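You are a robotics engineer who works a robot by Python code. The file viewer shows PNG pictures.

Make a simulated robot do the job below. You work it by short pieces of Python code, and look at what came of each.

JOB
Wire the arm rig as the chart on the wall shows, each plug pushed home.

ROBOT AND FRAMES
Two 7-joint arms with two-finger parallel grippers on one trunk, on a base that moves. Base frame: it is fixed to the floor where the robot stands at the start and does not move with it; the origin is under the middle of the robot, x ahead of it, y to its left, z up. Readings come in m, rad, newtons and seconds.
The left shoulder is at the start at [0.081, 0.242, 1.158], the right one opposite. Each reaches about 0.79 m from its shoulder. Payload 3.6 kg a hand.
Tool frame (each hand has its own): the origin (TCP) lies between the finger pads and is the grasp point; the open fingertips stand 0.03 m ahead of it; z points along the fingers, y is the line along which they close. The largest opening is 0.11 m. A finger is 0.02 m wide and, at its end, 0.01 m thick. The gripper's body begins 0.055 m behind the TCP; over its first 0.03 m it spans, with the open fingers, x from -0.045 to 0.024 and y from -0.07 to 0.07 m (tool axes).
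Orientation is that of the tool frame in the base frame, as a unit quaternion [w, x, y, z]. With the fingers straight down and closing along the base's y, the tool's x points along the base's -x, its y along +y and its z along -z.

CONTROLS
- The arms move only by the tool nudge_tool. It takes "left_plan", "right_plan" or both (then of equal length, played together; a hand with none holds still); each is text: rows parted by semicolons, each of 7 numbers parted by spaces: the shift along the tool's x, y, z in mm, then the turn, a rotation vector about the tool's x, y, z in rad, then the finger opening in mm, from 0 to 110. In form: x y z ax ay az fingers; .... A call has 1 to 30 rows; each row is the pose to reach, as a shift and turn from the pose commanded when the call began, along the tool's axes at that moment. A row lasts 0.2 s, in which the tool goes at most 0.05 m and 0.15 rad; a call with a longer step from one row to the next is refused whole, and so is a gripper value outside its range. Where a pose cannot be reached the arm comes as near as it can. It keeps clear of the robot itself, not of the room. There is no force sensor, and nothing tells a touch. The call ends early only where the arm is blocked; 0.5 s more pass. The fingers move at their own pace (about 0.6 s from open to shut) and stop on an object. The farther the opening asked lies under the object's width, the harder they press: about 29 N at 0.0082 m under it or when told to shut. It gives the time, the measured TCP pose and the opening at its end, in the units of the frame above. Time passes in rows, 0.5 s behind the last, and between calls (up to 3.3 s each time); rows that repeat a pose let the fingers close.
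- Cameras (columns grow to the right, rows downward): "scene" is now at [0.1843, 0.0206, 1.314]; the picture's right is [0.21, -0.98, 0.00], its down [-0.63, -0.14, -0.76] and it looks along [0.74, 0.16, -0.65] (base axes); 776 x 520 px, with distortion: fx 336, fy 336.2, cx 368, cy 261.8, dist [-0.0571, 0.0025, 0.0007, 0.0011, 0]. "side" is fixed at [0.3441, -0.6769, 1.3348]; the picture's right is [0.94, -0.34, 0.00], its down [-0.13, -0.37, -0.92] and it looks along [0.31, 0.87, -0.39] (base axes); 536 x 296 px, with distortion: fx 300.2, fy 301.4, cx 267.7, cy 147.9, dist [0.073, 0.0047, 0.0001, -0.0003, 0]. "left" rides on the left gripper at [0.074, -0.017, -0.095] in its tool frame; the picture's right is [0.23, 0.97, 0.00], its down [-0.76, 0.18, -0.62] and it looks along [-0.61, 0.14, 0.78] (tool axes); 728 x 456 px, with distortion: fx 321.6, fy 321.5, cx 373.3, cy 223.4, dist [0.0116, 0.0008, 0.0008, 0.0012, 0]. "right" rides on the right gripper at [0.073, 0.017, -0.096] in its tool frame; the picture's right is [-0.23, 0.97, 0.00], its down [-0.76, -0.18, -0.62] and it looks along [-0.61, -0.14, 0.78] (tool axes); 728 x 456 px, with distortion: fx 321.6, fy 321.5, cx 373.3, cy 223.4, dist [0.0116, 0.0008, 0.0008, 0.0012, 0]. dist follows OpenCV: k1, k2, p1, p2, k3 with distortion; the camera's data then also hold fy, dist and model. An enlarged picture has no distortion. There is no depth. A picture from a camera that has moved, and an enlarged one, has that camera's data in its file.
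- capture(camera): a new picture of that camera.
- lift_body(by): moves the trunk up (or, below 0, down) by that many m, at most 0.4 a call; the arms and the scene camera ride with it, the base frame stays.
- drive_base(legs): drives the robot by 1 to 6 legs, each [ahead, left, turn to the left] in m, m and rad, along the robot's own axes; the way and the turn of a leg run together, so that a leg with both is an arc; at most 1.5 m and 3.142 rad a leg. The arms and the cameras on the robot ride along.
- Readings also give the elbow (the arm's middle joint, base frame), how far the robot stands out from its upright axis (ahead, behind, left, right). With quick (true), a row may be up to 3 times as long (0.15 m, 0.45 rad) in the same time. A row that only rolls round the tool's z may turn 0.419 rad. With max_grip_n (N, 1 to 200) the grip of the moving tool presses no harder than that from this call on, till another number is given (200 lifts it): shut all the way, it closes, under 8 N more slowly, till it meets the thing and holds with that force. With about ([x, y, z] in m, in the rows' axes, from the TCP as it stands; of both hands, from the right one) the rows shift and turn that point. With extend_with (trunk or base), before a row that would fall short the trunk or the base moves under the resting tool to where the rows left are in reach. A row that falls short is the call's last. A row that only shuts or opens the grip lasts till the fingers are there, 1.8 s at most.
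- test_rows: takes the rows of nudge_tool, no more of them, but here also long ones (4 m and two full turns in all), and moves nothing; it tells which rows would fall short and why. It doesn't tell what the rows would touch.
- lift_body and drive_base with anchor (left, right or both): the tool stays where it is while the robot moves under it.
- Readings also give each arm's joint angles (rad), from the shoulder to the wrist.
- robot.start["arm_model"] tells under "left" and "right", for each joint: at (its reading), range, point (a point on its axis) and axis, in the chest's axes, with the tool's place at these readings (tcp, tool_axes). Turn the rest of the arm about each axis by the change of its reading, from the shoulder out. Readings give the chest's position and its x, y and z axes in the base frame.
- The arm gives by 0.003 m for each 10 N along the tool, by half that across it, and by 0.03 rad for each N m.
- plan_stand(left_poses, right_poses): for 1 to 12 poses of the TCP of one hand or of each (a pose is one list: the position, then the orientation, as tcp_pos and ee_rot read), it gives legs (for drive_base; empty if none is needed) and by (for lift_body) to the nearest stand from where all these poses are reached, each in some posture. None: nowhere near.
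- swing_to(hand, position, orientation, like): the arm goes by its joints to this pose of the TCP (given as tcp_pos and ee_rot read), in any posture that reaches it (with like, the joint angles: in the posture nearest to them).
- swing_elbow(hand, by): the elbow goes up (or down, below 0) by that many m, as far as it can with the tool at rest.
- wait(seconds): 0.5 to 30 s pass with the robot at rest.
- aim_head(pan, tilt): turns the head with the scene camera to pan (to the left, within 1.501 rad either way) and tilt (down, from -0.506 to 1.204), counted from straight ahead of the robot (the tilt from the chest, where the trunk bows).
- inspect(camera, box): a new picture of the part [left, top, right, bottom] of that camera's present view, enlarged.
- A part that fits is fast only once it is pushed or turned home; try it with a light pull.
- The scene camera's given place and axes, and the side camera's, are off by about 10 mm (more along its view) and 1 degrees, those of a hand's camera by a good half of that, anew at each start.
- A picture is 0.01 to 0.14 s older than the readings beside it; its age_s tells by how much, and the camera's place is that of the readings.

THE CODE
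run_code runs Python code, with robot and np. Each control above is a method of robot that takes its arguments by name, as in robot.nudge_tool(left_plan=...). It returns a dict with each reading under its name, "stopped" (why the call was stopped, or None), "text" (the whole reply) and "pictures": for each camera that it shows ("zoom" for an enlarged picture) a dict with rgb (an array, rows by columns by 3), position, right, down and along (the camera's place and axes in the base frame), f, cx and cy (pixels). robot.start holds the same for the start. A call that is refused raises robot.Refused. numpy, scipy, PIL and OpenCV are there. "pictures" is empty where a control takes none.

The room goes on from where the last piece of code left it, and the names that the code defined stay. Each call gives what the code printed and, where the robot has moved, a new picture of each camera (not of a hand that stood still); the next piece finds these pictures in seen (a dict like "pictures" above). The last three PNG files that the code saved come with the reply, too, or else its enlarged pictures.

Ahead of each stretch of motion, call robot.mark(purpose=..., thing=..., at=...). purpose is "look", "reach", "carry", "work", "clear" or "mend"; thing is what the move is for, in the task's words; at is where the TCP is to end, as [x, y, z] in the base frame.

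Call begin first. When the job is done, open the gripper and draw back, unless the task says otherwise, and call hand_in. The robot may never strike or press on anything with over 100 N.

Request:
begin()

```text
The code runs in /workdir/runs/start0.
t: 0.0
left_tcp_pos: [0.4801, 0.3221, 1.1764]
left_ee_rot: [0.0, -0.001, 1.0, 0.0]
left_grip_width: 0.1101
left_joint angles: [2.327, 0.946, -1.707, 1.625, 2.857, -2.416, 1.635]
left_elbow: [0.2532, 0.4775, 1.2683]
right_tcp_pos: [0.4031, -0.0868, 1.2226]
right_ee_rot: [0.0, 0.0, 1.0, 0.0]
right_grip_width: 0.1099
right_joint angles: [2.477, 0.452, -1.649, 1.71, -1.616, 2.129, -2.59]
right_elbow: [0.3043, -0.353, 1.3542]
trunk travel left (down, up): [-0.275, 0.489]
robot x, y, heading: [-0.0033, 0.001, -0.001]
stands out: [0.53, 0.27, 0.547, 0.413]
chest position: [0.0633, -0.0011, 1.1611]
chest axes: [[0.9851, 0.0, -0.1718], [0.0, 1.0, -0.0001], [0.1718, 0.0001, 0.9851]]
head pan, tilt: [0.215, 0.703]
at 0 s; pictures: scene, right, left, side
```

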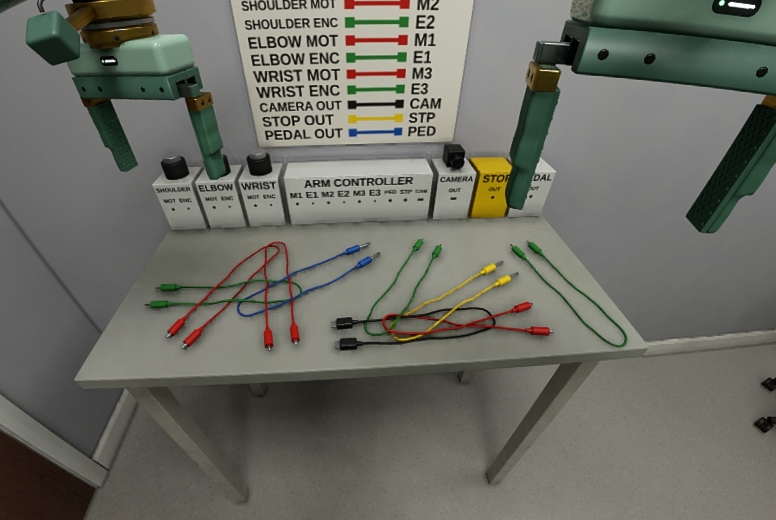

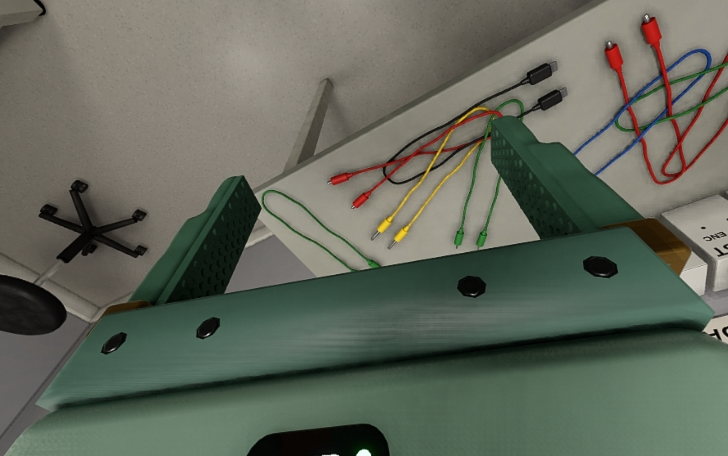

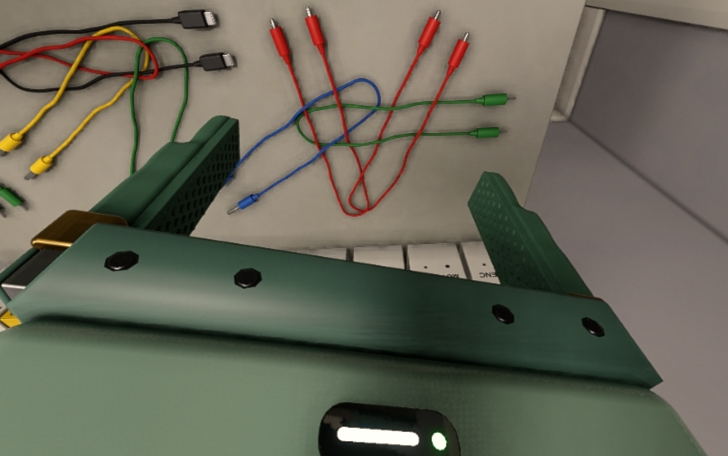

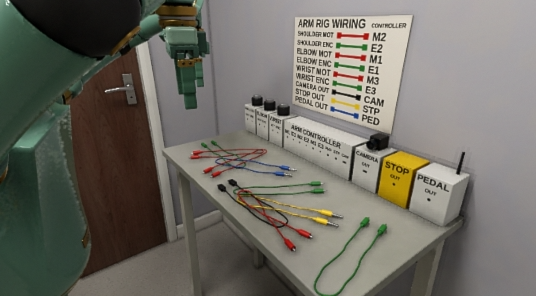

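```python
import numpy as np, cv2, json, os
from PIL import Image
print(robot.start.keys())
print({k:v for k,v in robot.start.items() if k not in('pictures','text')})
for k,p in robot.start['pictures'].items(): print(k,{a:b for a,b in p.items() if a!='rgb'})
r=robot.inspect(camera='side',box=[280,0,430,130])
z=r['pictures']['zoom']; print({a:b for a,b in z.items() if a!='rgb'}, z['rgb'].shape)
r=robot.inspect(camera='scene',box=[140,140,360,250])
r=robot.inspect(camera='scene',box=[340,130,560,240])
```

```text
dict_keys(['stopped', 'text', 't', 'left_tcp_pos', 'left_ee_rot', 'left_grip_width', 'left_joint angles', 'left_elbow', 'right_tcp_pos', 'right_ee_rot', 'right_grip_width', 'right_joint angles', 'right_elbow', 'trunk travel left (down, up)', 'robot x, y, heading', 'stands out', 'chest position', 'chest axes', 'head pan, tilt', 'pictures', 'arm_model'])
{'stopped': None, 't': 0.0, 'left_tcp_pos': [0.4801, 0.3221, 1.1764], 'left_ee_rot': [0.0, -0.001, 1.0, 0.0], 'left_grip_width': 0.1101, 'left_joint angles': [2.327, 0.946, -1.707, 1.625, 2.857, -2.416, 1.635], 'left_elbow': [0.2532, 0.4775, 1.2683], 'right_tcp_pos': [0.4031, -0.0868, 1.2226], 'right_ee_rot': [0.0, 0.0, 1.0, 0.0], 'right_grip_width': 0.1099, 'right_joint angles': [2.477, 0.452, -1.649, 1.71, -1.616, 2.129, -2.59], 'right_elbow': [0.3043, -0.353, 1.3542], 'trunk travel left (down, up)': [-0.275, 0.489], 'robot x, y, heading': [-0.0033, 0.001, -0.001], 'stands out': [0.53, 0.27, 0.547, 0.413], 'chest position': [0.0633, -0.0011, 1.1611], 'chest axes': [[0.9851, 0.0, -0.1718], [0.0, 1.0, -0.0001], [0.1718, 0.0001, 0.9851]], 'head pan, tilt': [0.215, 0.703], 'arm_model': {'left': {'at': [2.32583, 0.94667, -1.70763, 1.62577, 2.85675, -2.41519, 1.63607], 'range': [[-1.15192, 2.96706], [-0.40143, 2.56563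], [-2.56563, 2.56563], [0.03491, 2.51327], [-2.86234, 2.86234], [-2.86234, 2.86234], [-3.00197, 3.00197]], 'point': [[0.0193, 0.1736, 0.0002], [0.0193, 0.2416, 0.0002], [0.0591, 0.3175, 0.0377], [0.1718, 0.4779, 0.1384], [0.2456, 0.4432, 0.1904], [0.3737, 0.3213, 0.2745], [0.3832, 0.3213, 0.2203]], 'axis': [[0.0, -1.0, -0.0001], [-0.6857, -0.0001, 0.7279], [-0.4254, -0.8114, -0.4008], [0.5988, 0.0798, -0.7969], [-0.6543, 0.6226, -0.4293], [-0.9372, 0.0557, 0.3442], [-0.1719, 0.0, 0.9851]], 'slides': [False, False, False, False, False, False, False], 'tcp': [0.4064, 0.3212, 0.0873], 'tool_axes': [[-0.9851, -0.0009, -0.1719], [-0.0009, 1.0, -0.0002], [0.1719, 0.0, -0.9851]]}, 'right': {'at': [2.4761, 0.45187, -1.64846, 1.71077, -1.61617, 2.12965, -2.59077], 'range': [[-1.15192, 2.96706], [-0.40143, 2.56563], [-2.56563, 2.56563], [0.03491, 2.51327], [-2.86234, 2.86234], [-2.86234, 2.86234], [-3.00197, 3.00197]], 'point': [[0.0193, -0.1738, 0.0002], [0.0193, -0.2418, 0.0002], [0.0713, -0.2827, 0.0664], [0.2021, -0.3519, 0.2296], [0.2424, -0.2734, 0.2691], [0.2912, -0.0876, 0.3069], [0.3007, -0.0876, 0.2527]], 'axis': [[0.0, -1.0, -0.0001], [0.787, 0.0001, -0.617], [0.5551, -0.4367, 0.7079], [-0.7637, 0.0698, 0.6418], [0.249, 0.949, 0.1931], [-0.3607, 0.7378, -0.5706], [0.1718, 0.0001, -0.9851]], 'slides': [False, False, False, False, False, False, False], 'tcp': [0.3239, -0.0876, 0.1197], 'tool_axes': [[-0.9851, -0.0002, -0.1718], [-0.0002, 1.0, 0.0001], [0.1718, 0.0001, -0.9851]]}}}
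scene {'position': array([0.1843, 0.0206, 1.314 ]), 'right': array([ 0.2131, -0.977 ,  0.    ]), 'down': array([-0.6328, -0.138 , -0.762 ]), 'along': array([ 0.7444,  0.1624, -0.6476]), 'f': 336.0, 'cx': 368.0, 'cy': 261.8, 'fy': 336.2, 'dist': array([-0.0571,  0.0025,  0.0007,  0.0011,  0.    ]), 'model': 'radial', 'age_s': 0.112}
right {'position': array([ 0.3306, -0.0703,  1.3185]), 'right': array([ 0.2282,  0.9736, -0.0012]), 'down': array([ 0.7614, -0.1777,  0.6235]), 'along': array([ 0.6069, -0.1433, -0.7818]), 'f': 321.6, 'cx': 373.3, 'cy': 223.4, 'fy': 321.5, 'dist': array([0.0116, 0.0008, 0.0008, 0.0012, 0.    ]), 'model': 'radial', 'age_s': 0.114}
left {'position': array([0.4047, 0.3033, 1.2722]), 'right': array([-0.2288,  0.9734,  0.0023]), 'down': array([0.7618, 0.1777, 0.6229]), 'along': array([ 0.606 ,  0.1443, -0.7823]), 'f': 321.6, 'cx': 373.3, 'cy': 223.4, 'fy': 321.5, 'dist': array([0.0116, 0.0008, 0.0008, 0.0012, 0.    ]), 'model': 'radial', 'age_s': 0.112}
side {'position': array([ 0.3441, -0.6769,  1.3348]), 'right': array([ 0.9414, -0.3374,  0.    ]), 'down': array([-0.1311, -0.3657, -0.9214]), 'along': array([ 0.3109,  0.8674, -0.3885]), 'f': 300.2, 'cx': 267.7, 'cy': 147.9, 'fy': 301.4, 'dist': array([ 0.073 ,  0.0047,  0.0001, -0.0003,  0.    ]), 'model': 'radial', 'age_s': 0.108}
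{'position': array([ 0.3441, -0.6769,  1.3348]), 'right': array([ 0.9414, -0.3374,  0.    ]), 'down': array([-0.1311, -0.3657, -0.9214]), 'along': array([ 0.3109,  0.8674, -0.3885]), 'f': 691.9, 'cx': 70.7, 'cy': 333.7, 'age_s': 0.108} (294, 536, 3)
at 0 s; pictures: 002_zoom.png, 003_zoom.png, 004_zoom.png
```

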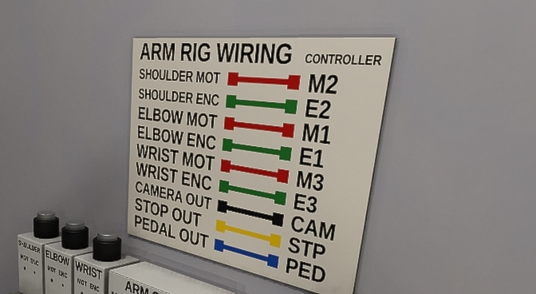

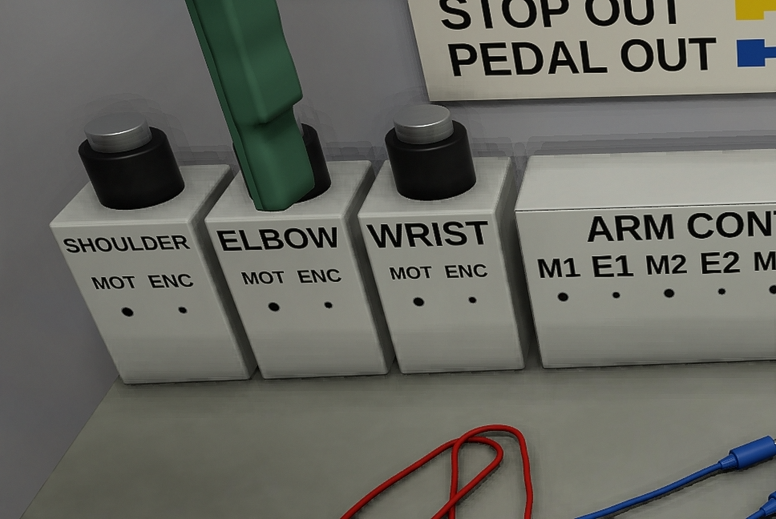

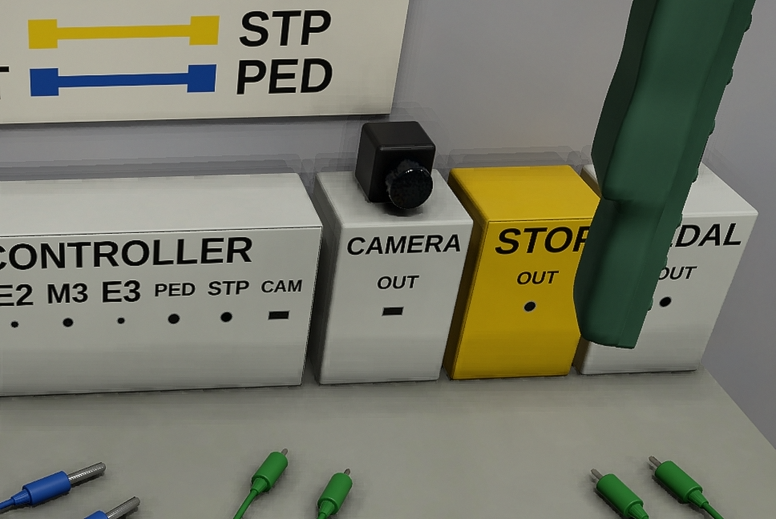

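```python
Z={}
for n,b in dict(a=[130,230,330,364],b=[315,230,565,365],c=[480,220,660,355]).items():
    Z[n]=robot.inspect(camera='scene',box=b)['pictures']['zoom']
```

```text
at 0 s; pictures: 005_zoom.png, 006_zoom.png, 007_zoom.png
```

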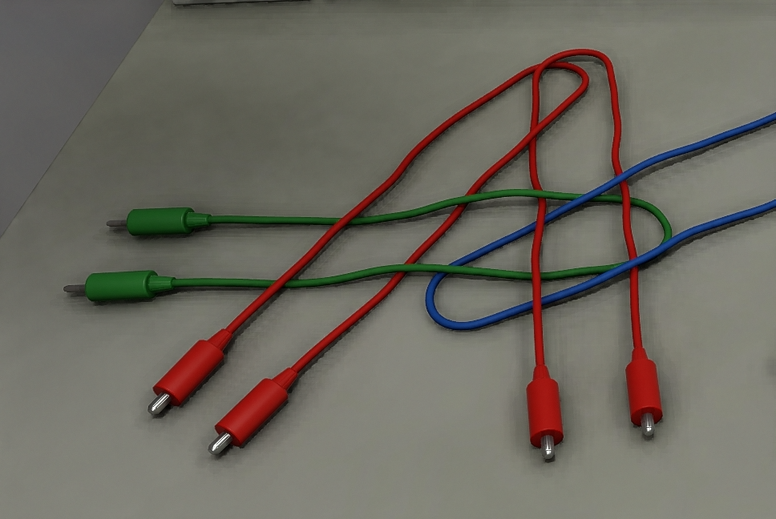

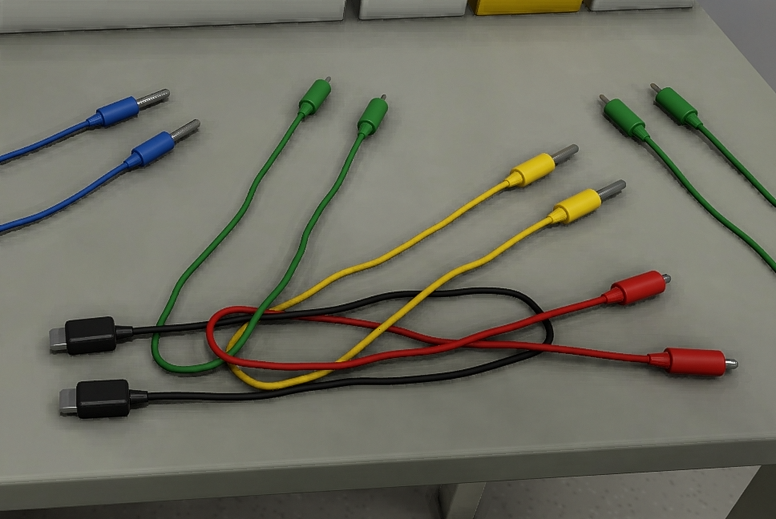

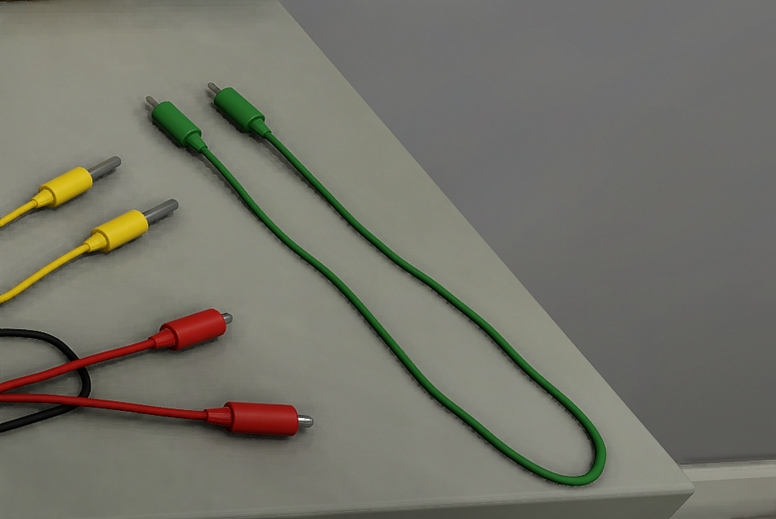

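```python
for n,b in dict(d=[250,0,530,230],e=[130,0,260,90],f=[0,100,270,230]).items():
    Z[n]=robot.inspect(camera='left',box=b)['pictures']['zoom']
```

```text
at 0 s; pictures: 008_zoom.png, 009_zoom.png, 010_zoom.png
```

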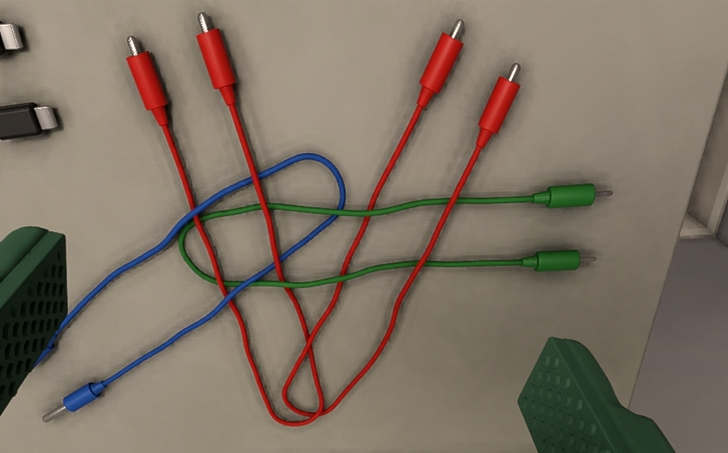

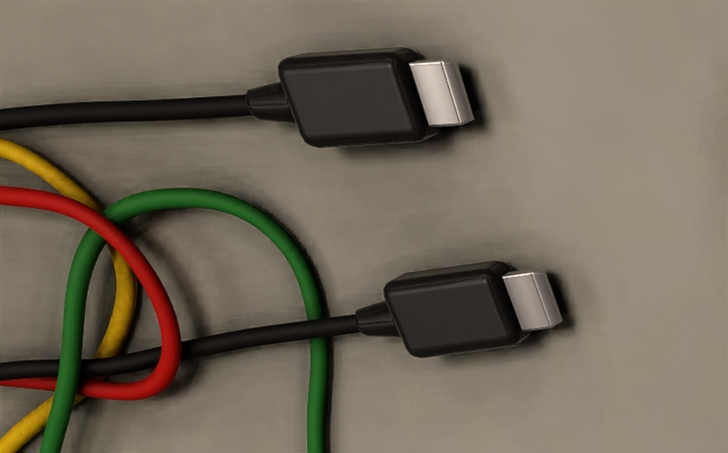

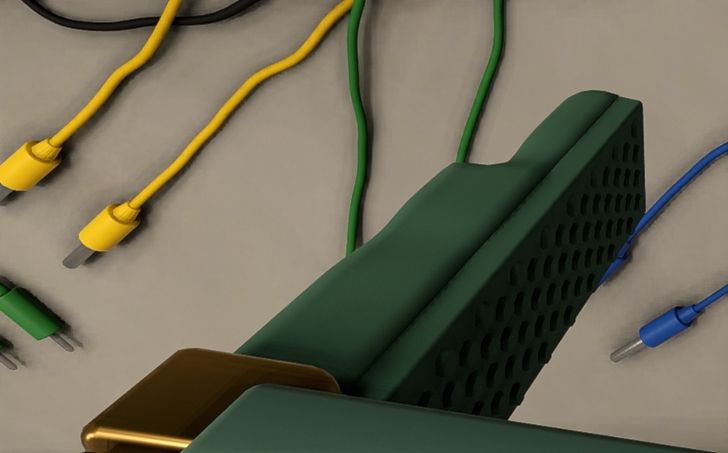

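```python
from scipy.spatial.transform import Rotation as Rot
from scipy.optimize import least_squares
np.set_printoptions(precision=4,suppress=True,linewidth=160)
def camR(p):
    R=np.array([p['right'],p['down'],p['along']],float).T
    u,s,vt=np.linalg.svd(R); return u@vt
def Kof(p): return np.array([[p['f'],0,p['cx']],[0,p.get('fy',p['f']),p['cy']],[0,0,1.]])
def nrm(p,uv):
    d=np.array(p.get('dist',np.zeros(5)),float)
    return cv2.undistortPoints(np.array(uv,float).reshape(-1,1,2),Kof(p),d).reshape(-1,2)
def ray(p,uv):
    n=nrm(p,uv)[0]; d=camR(p)@np.r_[n,1]; return np.array(p['position'],float),d/np.linalg.norm(d)
def proj(p,X):
    X=np.array(X,float).reshape(-1,3); Xc=(X-p['position'])@camR(p)
    d=np.array(p.get('dist',np.zeros(5)),float)
    return cv2.projectPoints(Xc,np.zeros(3),np.zeros(3),Kof(p),d)[0].reshape(-1,2)
def tri(*obs):
    A=np.zeros((3,3));b=np.zeros(3);rs=[ray(p,uv) for p,uv in obs]
    for o,d in rs:
        M=np.eye(3)-np.outer(d,d);A+=M;b+=M@o
    X=np.linalg.solve(A,b)
    return X,[round(float(np.linalg.norm(np.cross(X-o,d))),4) for o,d in rs]
def onz(p,uv,z):
    o,d=ray(p,uv); return o+d*(z-o[2])/d[2]
def zoom(cam,box): return robot.inspect(camera=cam,box=[int(round(b)) for b in box])['pictures']['zoom']
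Z['s1']=zoom('side',[235,95,355,161])
Z['s2']=zoom('side',[320,130,480,230])
Z['s3']=zoom('side',[180,135,400,257])
```

```text
at 0 s; pictures: 011_zoom.png, 012_zoom.png, 013_zoom.png
```

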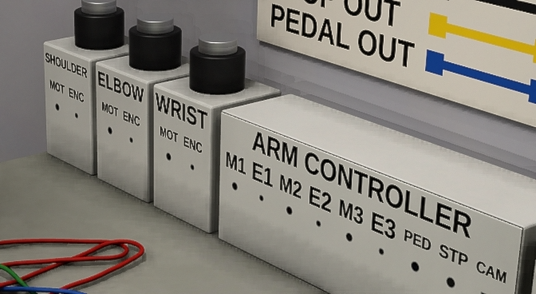

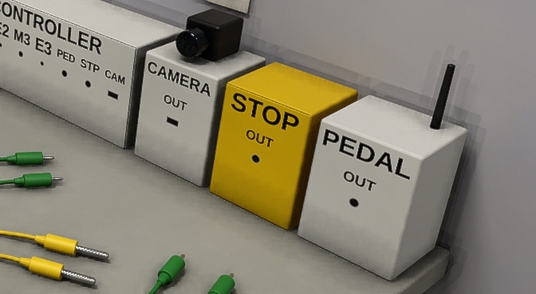

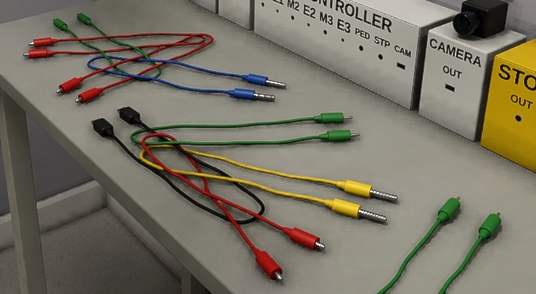

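```python
Z['k1']=zoom('scene',[140,140,360,250]); Z['k2']=zoom('scene',[340,130,560,240])
def blob(p,uv,r=9):
    g=cv2.cvtColor(np.ascontiguousarray(p['rgb']),cv2.COLOR_RGB2GRAY).astype(float)
    u,v=uv
    for it in range(3):
        u0,v0=int(round(u)),int(round(v))
        w=g[max(v0-r,0):v0+r+1,max(u0-r,0):u0+r+1]
        bg=np.percentile(w,75); lo=w.min()
        m=np.clip((bg-w)/(bg-lo)-0.35,0,0.4)
        ys,xs=np.mgrid[max(v0-r,0):max(v0-r,0)+w.shape[0],max(u0-r,0):max(u0-r,0)+w.shape[1]]
        u,v=(m*xs).sum()/m.sum(),(m*ys).sum()/m.sum()
    return np.array([u,v])
so={'SM':[('k1',127,312),('s1',57,107)],'SE':[('k1',183,310),('s1',77,116)],'EM':[('k1',274,307),('s1',110,131)],'EE':[('k1',328,305),('s1',131,140)],
'WM':[('k1',418,301),('s1',169,157)],'WE':[('k1',472,300),('s1',192,167)],'M1':[('k1',563,297),('s1',235,186)],'E1':[('k1',616,295),('s1',261,198)],
'M2':[('k1',669,293),('s1',289,210)],'E2':[('k1',722,291),('s1',319,223),('k2',14,324)],'M3':[('k2',68,322),('s1',349,237)],'E3':[('k2',121,320),('s1',381,252)],
'PED':[('k2',173,318),('s1',415,267)],'STP':[('k2',226,317),('s1',450,282)],'CAM':[('k2',279,315),('s2',113,95)],'CO':[('k2',392,311),('s2',173,122)],'SO':[('k2',530,306),('s2',256,159)],'PO':[('k2',665,301),('s2',354,203)]}
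SOBS={}
for n,l in so.items():
    o=[(Z[k],blob(Z[k],(u,v),12 if n in('CAM','CO') and k[0]=='k' else (8 if k[0]=='k' else 6))) for k,u,v in l]
    SOBS[n]=[(k,uv) for (k,_,_),(p,uv) in zip(l,o)]
    print(n,*tri(*o))
print('ctrl top-left',tri((Z['k1'],(515,210)),(Z['s1'],(221,111))))
print('ctrl bot-left',tri((Z['k1'],(543,368)),(Z['s1'],(219,238))))
print('ctrl topback-left',tri((Z['k1'],(529,155)),(Z['s1'],(287,95))))
print('ctrl top-right',tri((Z['k2'],(321,226)),(Z['s2'],(134,50))))
print('ctrl bot-right',tri((Z['k2'],(301,385)),(Z['s2'],(126,148))))
print('ped bot-right',tri((Z['k2'],(699,369)),(Z['s2'],(391,280))))
print('ped top-right',tri((Z['k2'],(758,212)),(Z['s2'],(421,157))))
print('red1',tri((Z['a'],(162,404)),(Z['d'],(514,70)),(Z['s3'],(27,44))))
print('red2',tri((Z['a'],(221,444)),(Z['d'],(458,26)),(Z['s3'],(26,56))))
print('red3',tri((Z['a'],(548,447)),(Z['d'],(204,20)),(Z['s3'],(59,91))))
print('red4',tri((Z['a'],(648,425)),(Z['d'],(133,44)),(Z['s3'],(79,100))))
print('red3 sc/left',tri((Z['a'],(548,447)),(Z['d'],(204,20))))
print('blue',tri((Z['b'],(168,94)),(Z['d'],(45,418)),(Z['s3'],(286,85))))
```

```text
SM [0.6962 0.5665 0.9348] [0.0043, 0.0043]
SE [0.7063 0.5349 0.9344] [0.0043, 0.0043]
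EM [0.7236 0.4821 0.9334] [0.0042, 0.0042]
EE [0.7339 0.4502 0.9329] [0.0041, 0.0041]
WM [0.7512 0.3968 0.932 ] [0.004, 0.004]
WE [0.7615 0.3645 0.9316] [0.004, 0.004]
M1 [0.7787 0.3095 0.9309] [0.0039, 0.0039]
E1 [0.789  0.2769 0.9306] [0.0038, 0.0038]
M2 [0.7992 0.2443 0.9303] [0.0037, 0.0037]
E2 [0.8098 0.2117 0.931 ] [0.0024, 0.0049, 0.0024]
M3 [0.8195 0.1787 0.9297] [0.0036, 0.0036]
E3 [0.8295 0.1457 0.9295] [0.0035, 0.0035]
PED [0.8397 0.1128 0.9293] [0.0035, 0.0035]
STP [0.8497 0.0797 0.9291] [0.0034, 0.0034]
CAM [0.8595 0.0465 0.9292] [0.0032, 0.0032]
CO [ 0.8814 -0.0263  0.929 ] [0.0031, 0.0031]
SO [ 0.9077 -0.1147  0.9288] [0.0029, 0.0029]
PO [ 0.9338 -0.2034  0.9287] [0.0028, 0.0028]
ctrl top-left (array([0.7729, 0.3291, 0.9924]), [0.0038, 0.0038])
ctrl bot-left (array([0.7747, 0.3302, 0.8748]), [0.004, 0.004])
ctrl topback-left (array([0.844 , 0.3493, 0.9943]), [0.0045, 0.0045])
ctrl top-right (array([0.8659, 0.0268, 0.9889]), [0.0046, 0.0046])
ctrl bot-right (array([0.8693, 0.0262, 0.8725]), [0.0022, 0.0022])
ped bot-right (array([ 0.9464, -0.2443,  0.8742]), [0.0023, 0.0023])
ped top-right (array([ 0.9458, -0.2423,  0.9907]), [0.0027, 0.0027])
red1 (array([0.4328, 0.4121, 0.8725]), [0.0066, 0.0065, 0.0121])
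red2 (array([0.4235, 0.3771, 0.8676]), [0.0056, 0.0038, 0.0086])
red3 (array([0.4525, 0.2433, 0.8668]), [0.0059, 0.004, 0.0077])
red4 (array([0.4728, 0.2066, 0.8669]), [0.0056, 0.004, 0.0066])
red3 sc/left (array([0.4579, 0.244 , 0.8632]), [0.0028, 0.0028])
blue (array([0.7484, 0.147 , 0.8692]), [0.0079, 0.0057, 0.0035])
at 0 s; pictures: 014_zoom.png, 015_zoom.png
```

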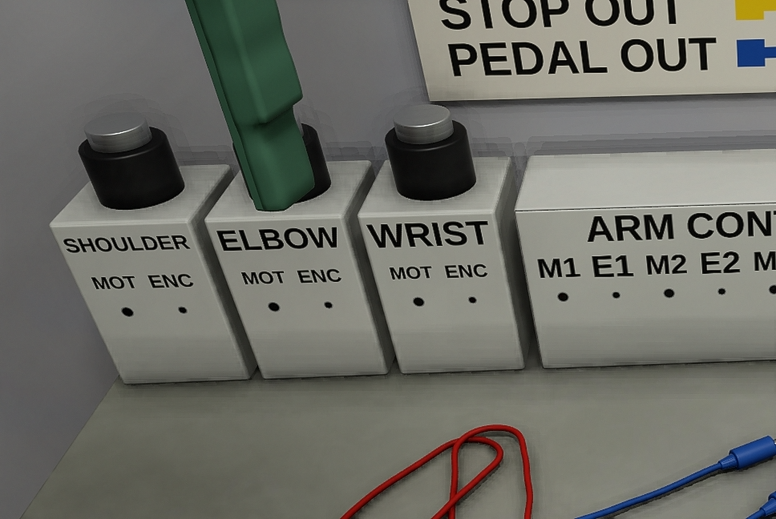

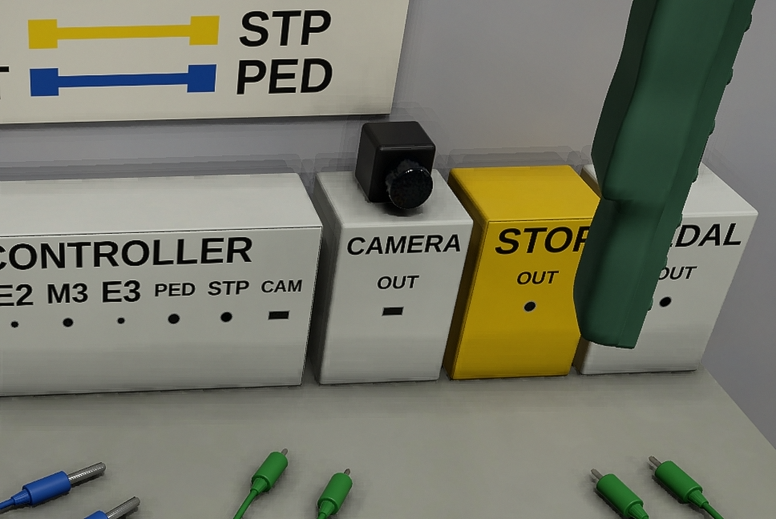

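```python
Z['rh']=zoom('right',[300,40,600,270])
Z['fl']=zoom('scene',[70,85,260,200])
Z['fr']=zoom('scene',[490,60,776,250])
```

```text
at 0 s; pictures: 016_zoom.png, 017_zoom.png, 018_zoom.png
```

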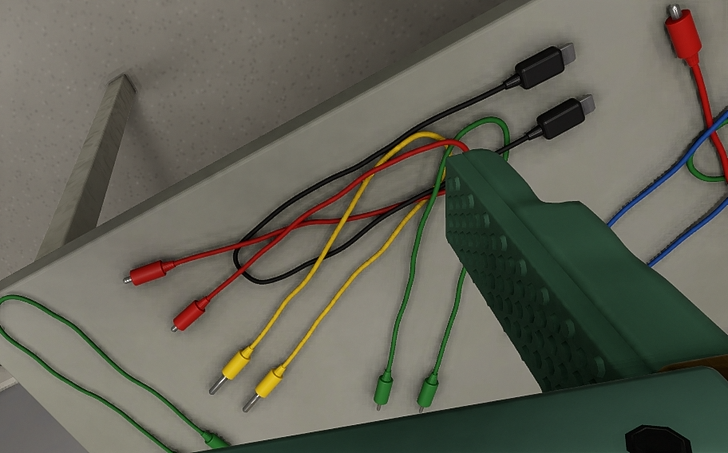

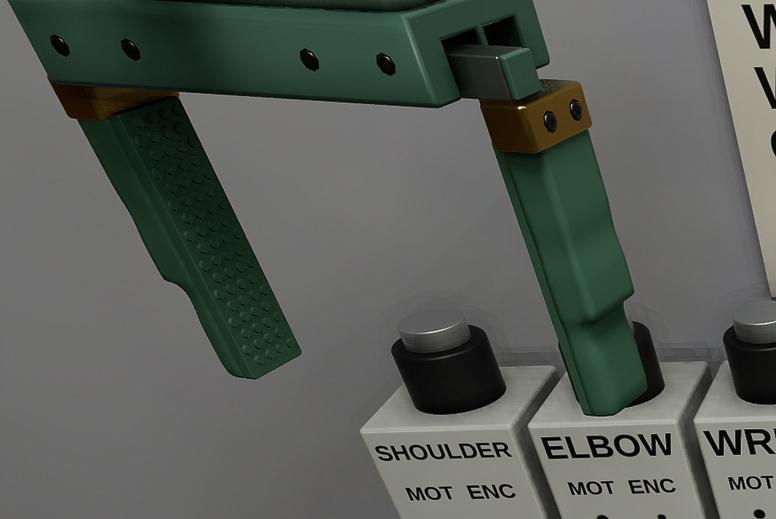

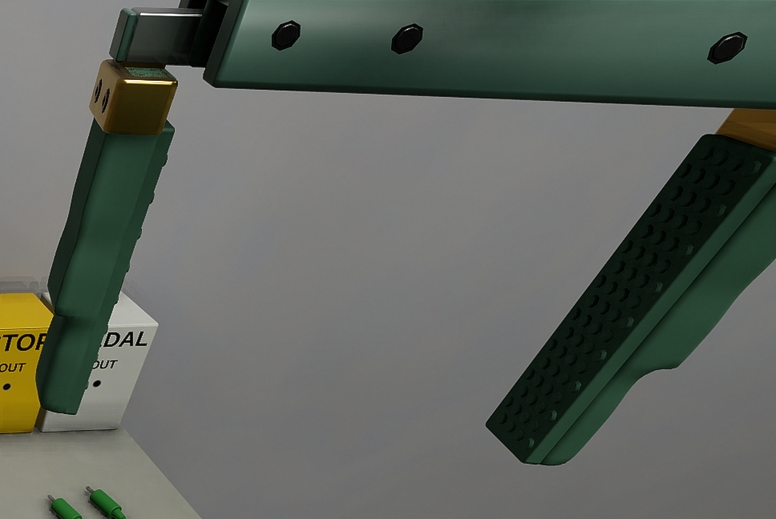

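```python
Z['q1']=zoom('scene',[370,170,500,240])
Z['q2']=zoom('scene',[320,300,400,365])
Z['q3']=zoom('scene',[60,330,720,520])
```

```text
at 0 s; pictures: 019_zoom.png, 020_zoom.png, 021_zoom.png
```

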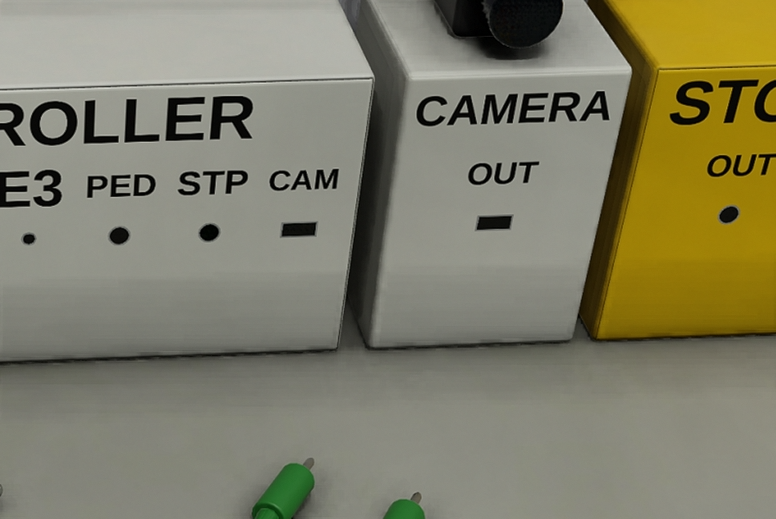

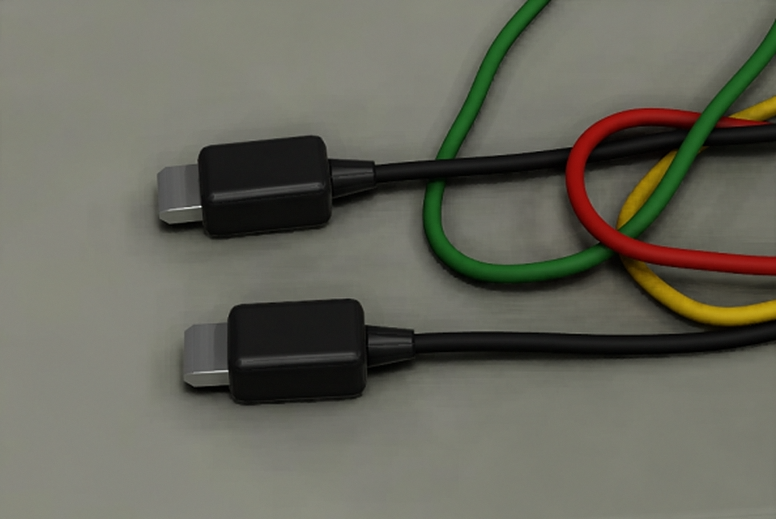

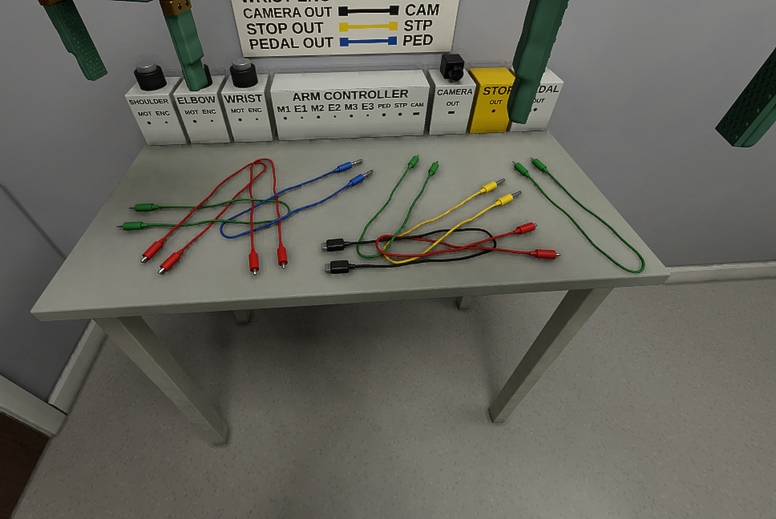

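```python
def crop(p,box,s):
    a=Image.fromarray(p['rgb']).crop(box); return a.resize((a.width*s,a.height*s),Image.BICUBIC)
Z['lf1']=zoom('left',[175,100,297,176]);Z['lf2']=zoom('left',[425,150,547,226])
Z['rf1']=zoom('right',[185,160,307,236]);Z['rf2']=zoom('right',[440,100,562,176])
def mont(ims,cols,name):
    ims=[np.array(i['rgb'] if isinstance(i,dict) else i) for i in ims]
    h=max(i.shape[0] for i in ims);w=max(i.shape[1] for i in ims)
    rows=(len(ims)+cols-1)//cols
    M=np.zeros((rows*h,cols*w,3),np.uint8)
    for k,i in enumerate(ims): M[k//cols*h:k//cols*h+i.shape[0],k%cols*w:k%cols*w+i.shape[1]]=i
    Image.fromarray(M).save(name); return h,w
def q2R(q): return Rot.from_quat([q[1],q[2],q[3],q[0]]).as_matrix()
def R2q(R): q=Rot.from_matrix(R).as_quat(); return [float(q[3]),float(q[0]),float(q[1]),float(q[2])]
S0=robot.start
ims=[]
for k,h in (('lf1','left'),('lf2','left'),('rf1','right'),('rf2','right')):
    im=(255*(Z[k]['rgb']/255.)**0.6).astype(np.uint8).copy()
    R=q2R(S0[h+'_ee_rot']);P=np.array(S0[h+'_tcp_pos'])
    for sx in(-1,1):
        for sy in(-1,1):
            uv=proj(Z[k],P+R@[sx*.01,sy*.055,.03])[0]
            cv2.drawMarker(im,tuple(int(round(a)) for a in uv),(255,0,0),cv2.MARKER_CROSS,10,1)
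    ims.append(im)
print(mont(ims,2,'m.png'))
```

```text
(453, 728)
at 0 s; pictures: m.png
```

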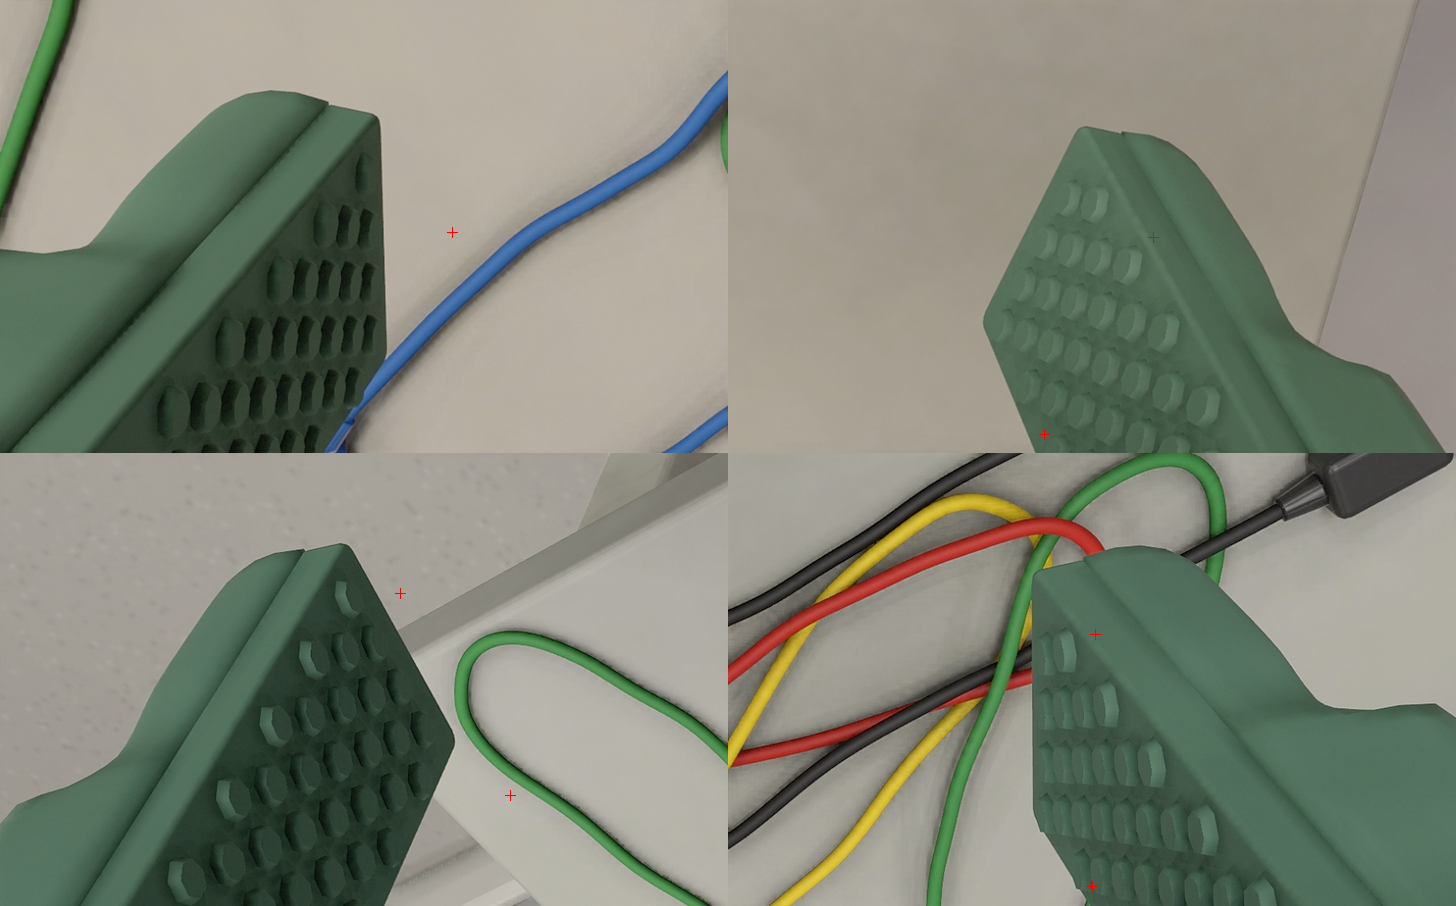

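```python
# rough joint fit
camof={'a':'scene','b':'scene','c':'scene','k1':'scene','k2':'scene','fl':'scene','fr':'scene','q1':'scene','q2':'scene','q3':'scene','s1':'side','s2':'side','s3':'side','d':'left','e':'left','f':'left','lf1':'left','lf2':'left','rh':'right','rf1':'right','rf2':'right'}
pts={ 'r1':[('a',162,404),('d',514,72),('s3',27,44)],'r2':[('a',221,444),('d',458,28),('s3',26,56)],'r3':[('a',548,447),('d',204,21),('s3',59,91),('rh',675,12)],'r4':[('a',648,425),('d',133,45),('s3',79,100)],
'g1':[('a',108,226),('d',595,259)],'g2':[('a',65,291),('d',611,193)],'b1':[('b',168,94),('d',44,419),('s3',286,85),('f',612,358)],
'y1':[('b',577,148),('rh',245,411),('s3',397,199),('f',66,265)],'y2':[('b',625,183),('rh',211,393),('s3',386,220)],
'g3':[('b',329,77),('rh',420,412),('s3',353,117),('f',74,351)],'g4':[('b',385,95),('rh',378,410),('s3',360,135)],
'r6':[('b',738,363),('rh',123,282),('s3',281,280)],'r5':[('b',671,277),('rh',171,331),('s3',325,248)]}
for n in SOBS: pts[n]=[(k,*uv) for k,uv in SOBS[n]]
known=[]
def fc(h,sx,sy): return np.array(S0[h+'_tcp_pos'])+q2R(S0[h+'_ee_rot'])@[sx*.0103,sy*.0555,.03]
known=[('lf1',(380,114),fc('left',1,-1)),('lf1',(387,358),fc('left',-1,-1)),('lf2',(1081-728,125),fc('left',1,1)),('lf2',(982-728,321),fc('left',-1,1)),
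('rf1',(346,542-453),fc('right',1,-1)),('rf1',(456,741-453),fc('right',-1,-1)),('rf2',(1033-728,570-453),fc('right',1,1)),('rf2',(1034-728,822-453),fc('right',-1,1)),
('fl',(256,379),fc('left',1,1)),('fl',(302,353),fc('left',-1,1)),('fr',(526,465),fc('right',1,-1)),('fr',(485,425),fc('right',-1,-1))]
cams=['scene','side','left','right']; names=list(pts)
X0=np.array([tri(*[(Z[k],(u,v)) for k,u,v in pts[n]])[0] for n in names])
def corr(p,c):
    R=camR(p); q=dict(p); R2=R@Rot.from_rotvec(c[3:]).as_matrix()
    q['position']=np.array(p['position'])+R@c[:3]; q['right'],q['down'],q['along']=R2.T; return q
def res(x):
    C=x[:24].reshape(4,6);X=x[24:].reshape(-1,3);r=[]
    P={k:corr(Z[k],C[cams.index(c)]) for k,c in camof.items()}
    for n,Xi in zip(names,X):
        for k,u,v in pts[n]: r+=list((proj(P[k],Xi)[0]-(u,v))/(0.5 if n in SOBS else 1.5))
    for k,uv,Xi in known: r+=list((proj(P[k],Xi)[0]-uv)/5)
    for i,c in enumerate(C): r+=list(c/np.r_[[.008]*3,[.012]*3]*(1 if i<2 else 1.6))
    zs=np.array([X[names.index(n)][2] for n in SOBS]); r+=list((zs-zs.mean())/.0003)
    zs=np.array([X[names.index(n)][2] for n in names if n not in SOBS]); r+=list((zs-zs.mean())/.001)
    return np.array(r)
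sol=least_squares(res,np.r_[np.zeros(24),X0.ravel()],loss='soft_l1')
C0=sol.x[:24].reshape(4,6);X=sol.x[24:].reshape(-1,3);print(C0,np.sqrt(np.mean(sol.fun**2)))
for n,Xi in zip(names,X):print(n,Xi)
CC={c:C0[i].copy() for i,c in enumerate(cams)}
SK={n:X[names.index(n)] for n in SOBS}
A=np.array(list(SK.values()));u_,s_,vt=np.linalg.svd(A[:,:2]-A[:,:2].mean(0));V=np.r_[vt[0]*np.sign(vt[0][1]),0];U=np.array([V[1],-V[0],0]);print(U,np.arctan2(U[1],U[0]))
print({n:((x-SK['M3'])@np.array([U,V]).T).round(4).tolist() for n,x in SK.items()})
```

```text
[[-0.0038  0.001   0.0067 -0.0021 -0.0089 -0.0004]
 [ 0.0098  0.0033 -0.001  -0.0004  0.0087  0.0047]
 [ 0.0033  0.0087 -0.002  -0.002   0.0111  0.0028]
 [ 0.0014  0.0052 -0.0021  0.0022  0.0166  0.0037]] 14.952246120753081
r1 [0.446  0.4312 0.8556]
r2 [0.4332 0.392  0.8554]
r3 [0.4634 0.2526 0.8546]
r4 [0.4833 0.2153 0.8552]
g1 [0.5385 0.5337 0.8554]
g2 [0.4951 0.5224 0.8555]
b1 [0.7693 0.1553 0.8552]
y1 [ 0.7684 -0.1301  0.855 ]
y2 [ 0.7354 -0.1583  0.8557]
g3 [0.8045 0.0382 0.8585]
g4 [0.7977 0.0002 0.8556]
r6 [ 0.5954 -0.2018  0.856 ]
r5 [ 0.6547 -0.1758  0.8557]
SM [0.7312 0.6147 0.9092]
SE [0.7411 0.5798 0.9092]
EM [0.7577 0.5219 0.9092]
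EE [0.7677 0.4871 0.9092]
WM [0.7844 0.4293 0.9092]
WE [0.7944 0.3947 0.9092]
M1 [0.8111 0.3359 0.9092]
E1 [0.8211 0.3013 0.9092]
M2 [0.8311 0.2668 0.9092]
E2 [0.841  0.2322 0.9092]
M3 [0.851  0.1977 0.9092]
E3 [0.8609 0.1631 0.9092]
PED [0.8709 0.1287 0.9092]
STP [0.8808 0.0942 0.9092]
CAM [0.8907 0.0597 0.9093]
CO [ 0.9125 -0.0158  0.9092]
SO [ 0.9389 -0.1073  0.9092]
PO [ 0.9655 -0.1989  0.9091]
[0.961  0.2767 0.    ] 0.2803312992228976
{'SM': [0.0002, 0.4339], 'SE': [0.0001, 0.3977], 'EM': [0.0001, 0.3374], 'EE': [-0.0, 0.3012], 'WM': [0.0001, 0.2411], 'WE': [0.0001, 0.205], 'M1': [-0.0001, 0.1439], 'E1': [-0.0, 0.1079], 'M2': [0.0, 0.0719], 'E2': [-0.0001, 0.036], 'M3': [0.0, 0.0], 'E3': [-0.0001, -0.0359], 'PED': [0.0, -0.0718], 'STP': [0.0, -0.1077], 'CAM': [-0.0001, -0.1435], 'CO': [-0.0, -0.2222], 'SO': [0.0001, -0.3174], 'PO': [0.0003, -0.4127]}
at 0 s; pictures: none, as the robot has not moved
```

```python
P={k:corr(Z[k],CC[c]) for k,c in camof.items()}
for n,Xi in zip(names,X):
    print(n,[(k,(proj(P[k],Xi)[0]-(u,v)).round(1).tolist()) for k,u,v in pts[n]])
for k,uv,Xi in known: print(k,(proj(P[k],Xi)[0]-uv).round(1))
print(sol.status,sol.nfev)
```

```text
r1 [('a', [-0.9, 0.4]), ('d', [-1.0, 0.2]), ('s3', [2.7, -0.0])]
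r2 [('a', [-0.2, 0.3]), ('d', [-0.6, 0.6]), ('s3', [-1.4, -1.2])]
r3 [('a', [1.8, -0.3]), ('d', [-0.7, 1.1]), ('s3', [-0.4, 0.1]), ('rh', [66.4, -44.2])]
r4 [('a', [0.3, -0.9]), ('d', [0.2, -0.5]), ('s3', [-1.4, 0.2])]
g1 [('a', [0.2, -0.6]), ('d', [0.3, -0.7])]
g2 [('a', [0.6, -0.3]), ('d', [0.9, -0.5])]
b1 [('b', [-0.6, -2.7]), ('d', [-0.5, 0.1]), ('s3', [-0.2, 0.7]), ('f', [-0.1, -0.6])]
y1 [('b', [-2.2, -1.6]), ('rh', [-0.3, 1.0]), ('s3', [1.1, -0.3]), ('f', [-0.4, -3.4])]
y2 [('b', [-0.8, 0.4]), ('rh', [-1.1, 0.4]), ('s3', [0.2, -0.0])]
g3 [('b', [4.2, 2.9]), ('rh', [-3.6, -0.7]), ('s3', [-3.7, 0.8]), ('f', [333.5, 20.5])]
g4 [('b', [-0.6, 0.3]), ('rh', [-0.8, 1.0]), ('s3', [-0.3, -0.1])]
r6 [('b', [-0.2, 0.9]), ('rh', [0.3, 0.6]), ('s3', [0.5, 0.3])]
r5 [('b', [-0.2, 0.5]), ('rh', [0.1, 0.6]), ('s3', [0.0, 0.3])]
SM [('k1', [0.0, -0.0]), ('s1', [-0.1, 0.0])]
SE [('k1', [-0.0, -0.0]), ('s1', [0.0, 0.0])]
EM [('k1', [-0.0, 0.0]), ('s1', [0.0, 0.0])]
EE [('k1', [-0.0, -0.0]), ('s1', [0.0, 0.0])]
WM [('k1', [-0.0, -0.0]), ('s1', [-0.0, 0.0])]
WE [('k1', [0.0, 0.0]), ('s1', [0.0, -0.0])]
M1 [('k1', [-0.0, 0.0]), ('s1', [0.0, -0.0])]
E1 [('k1', [0.0, 0.1]), ('s1', [0.0, -0.1])]
M2 [('k1', [-0.0, 0.1]), ('s1', [0.0, -0.0])]
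E2 [('k1', [0.1, 0.0]), ('s1', [0.0, 0.0]), ('k2', [-0.1, -0.0])]
M3 [('k2', [-0.0, 0.0]), ('s1', [0.0, -0.0])]
E3 [('k2', [-0.0, 0.1]), ('s1', [0.0, -0.0])]
PED [('k2', [0.0, 0.0]), ('s1', [0.0, -0.1])]
STP [('k2', [0.0, 0.1]), ('s1', [0.0, -0.1])]
CAM [('k2', [-0.1, 0.0]), ('s2', [0.1, 0.2])]
CO [('k2', [-0.0, -0.0]), ('s2', [0.0, 0.1])]
SO [('k2', [0.0, -0.1]), ('s2', [-0.0, 0.1])]
PO [('k2', [0.1, -0.1]), ('s2', [-0.1, -0.1])]
lf1 [ 0.9 -9.5]
lf1 [-0.4  6.1]
lf2 [ 3.4 -2.8]
lf2 [-4.   9.3]
rf1 [ 0.5 -9.4]
rf1 [5.7 2.9]
rf2 [-1.2 -1.7]
rf2 [-2.3  5.6]
fl [-3.4  1.3]
fl [ 0.9 -0.6]
fr [ 1.7 -0. ]
fr [ 1.3 -1.9]
2 35
at 0 s; pictures: none, as the robot has not moved
```

```python
pts['r3']=pts['r3'][:3]; pts['g3']=pts['g3'][:3]
def fc(h,sx,sy): return np.array(S0[h+'_tcp_pos'])+q2R(S0[h+'_ee_rot'])@[sx*.0098,sy*.0555,.03]
known=[('lf1',(380,114),fc('left',1,-1)),('lf1',(387,358),fc('left',-1,-1)),('lf2',(1081-728,125),fc('left',1,1)),('lf2',(982-728,321),fc('left',-1,1)),
('rf1',(346,542-453),fc('right',1,-1)),('rf1',(456,741-453),fc('right',-1,-1)),('rf2',(1033-728,570-453),fc('right',1,1)),('rf2',(1034-728,822-453),fc('right',-1,1)),
('fl',(256,379),fc('left',1,1)),('fl',(302,353),fc('left',-1,1)),('fr',(526,465),fc('right',1,-1)),('fr',(485,425),fc('right',-1,-1))]
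sol=least_squares(res,sol.x)
C0=sol.x[:24].reshape(4,6);X=sol.x[24:].reshape(-1,3);print(C0,np.sqrt(np.mean(sol.fun**2)))
CC={c:C0[i].copy() for i,c in enumerate(cams)}
SK={n:X[names.index(n)] for n in SOBS}
A=np.array(list(SK.values()));u_,s_,vt=np.linalg.svd(A[:,:2]-A[:,:2].mean(0));V=np.r_[vt[0]*np.sign(vt[0][1]),0];U=np.array([V[1],-V[0],0]);print(U,np.arctan2(U[1],U[0]),SK['M3'])
zp=np.mean([X[names.index(n)][2] for n in names if n not in SOBS]);print('plug axis z',zp)
print({n:((x-SK['M3'])@V).round(4) for n,x in SK.items()})
O=SK['M3'].copy();O[2]=0
def topview(ps,z,u0=-0.45,u1=0.03,v0=-0.56,v1=0.56,s=1400,grid=0.05):
    vs=np.arange(v1,v0,-1/s);us=np.arange(u1,u0,-1/s)
    VV,UU=np.meshgrid(vs,us);Xw=O+UU[...,None]*U+VV[...,None]*V+np.array([0,0,z])
    out=np.zeros(UU.shape+(3,),np.uint8)
    for p in ps:
        Xc=(Xw-p['position'])@camR(p);x=Xc[...,0]/Xc[...,2];y=Xc[...,1]/Xc[...,2]
        if 'dist' in p:
            k1,k2,p1,p2,_=p['dist'];r2=x*x+y*y;f=1+k1*r2+k2*r2*r2
            x,y=x*f+2*p1*x*y+p2*(r2+2*x*x),y*f+p1*(r2+2*y*y)+2*p2*x*y
        mx=(x*p['f']+p['cx']).astype('f4');my=(y*p.get('fy',p['f'])+p['cy']).astype('f4')
        h,w=p['rgb'].shape[:2];m=(mx>1)&(mx<w-2)&(my>1)&(my<h-2)&(Xc[...,2]>0)
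        im=cv2.remap(np.ascontiguousarray(p['rgb']),mx,my,cv2.INTER_CUBIC);out[m]=im[m]
    if grid:
        for v in np.arange(np.ceil(v0/grid)*grid,v1,grid):
            c=int(round((v1-v)*s));out[:,min(c,out.shape[1]-1)]=out[:,min(c,out.shape[1]-1)]*0.7+70;cv2.putText(out,'%.2f'%v,(c+2,12),0,0.4,(255,255,0),1)
        for u in np.arange(np.ceil(u0/grid)*grid,u1,grid):
            c=int(round((u1-u)*s));out[min(c,out.shape[0]-1)]=out[min(c,out.shape[0]-1)]*0.7+70;cv2.putText(out,'%.2f'%u,(2,c-2),0,0.4,(255,255,0),1)
    return out
T=topview([corr(S0['pictures']['scene'],CC['scene'])]+[corr(Z[k],CC['scene']) for k in('c','b','a')],zp-0.002)
Image.fromarray(T).save('top.png')
```

```text
[[-0.0061  0.0017  0.0058  0.0005 -0.0044 -0.0004]
 [ 0.0086 -0.0008 -0.0065 -0.0031  0.0103  0.0056]
 [ 0.0042  0.009  -0.0019 -0.0009  0.0055  0.0047]
 [ 0.0021  0.0043 -0.0015 -0.0028  0.0124  0.0062]] 0.36000885667923066
[0.9605 0.2782 0.    ] 0.28188080220655065 [0.852  0.1966 0.9105]
plug axis z 0.856895312505083
{'SM': np.float64(0.433), 'SE': np.float64(0.397), 'EM': np.float64(0.337), 'EE': np.float64(0.3009), 'WM': np.float64(0.2409), 'WE': np.float64(0.2049), 'M1': np.float64(0.1439), 'E1': np.float64(0.1079), 'M2': np.float64(0.072), 'E2': np.float64(0.036), 'M3': np.float64(0.0), 'E3': np.float64(-0.036), 'PED': np.float64(-0.0719), 'STP': np.float64(-0.1079), 'CAM': np.float64(-0.1438), 'CO': np.float64(-0.2228), 'SO': np.float64(-0.3184), 'PO': np.float64(-0.4142)}
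at 0 s; pictures: top.png
```

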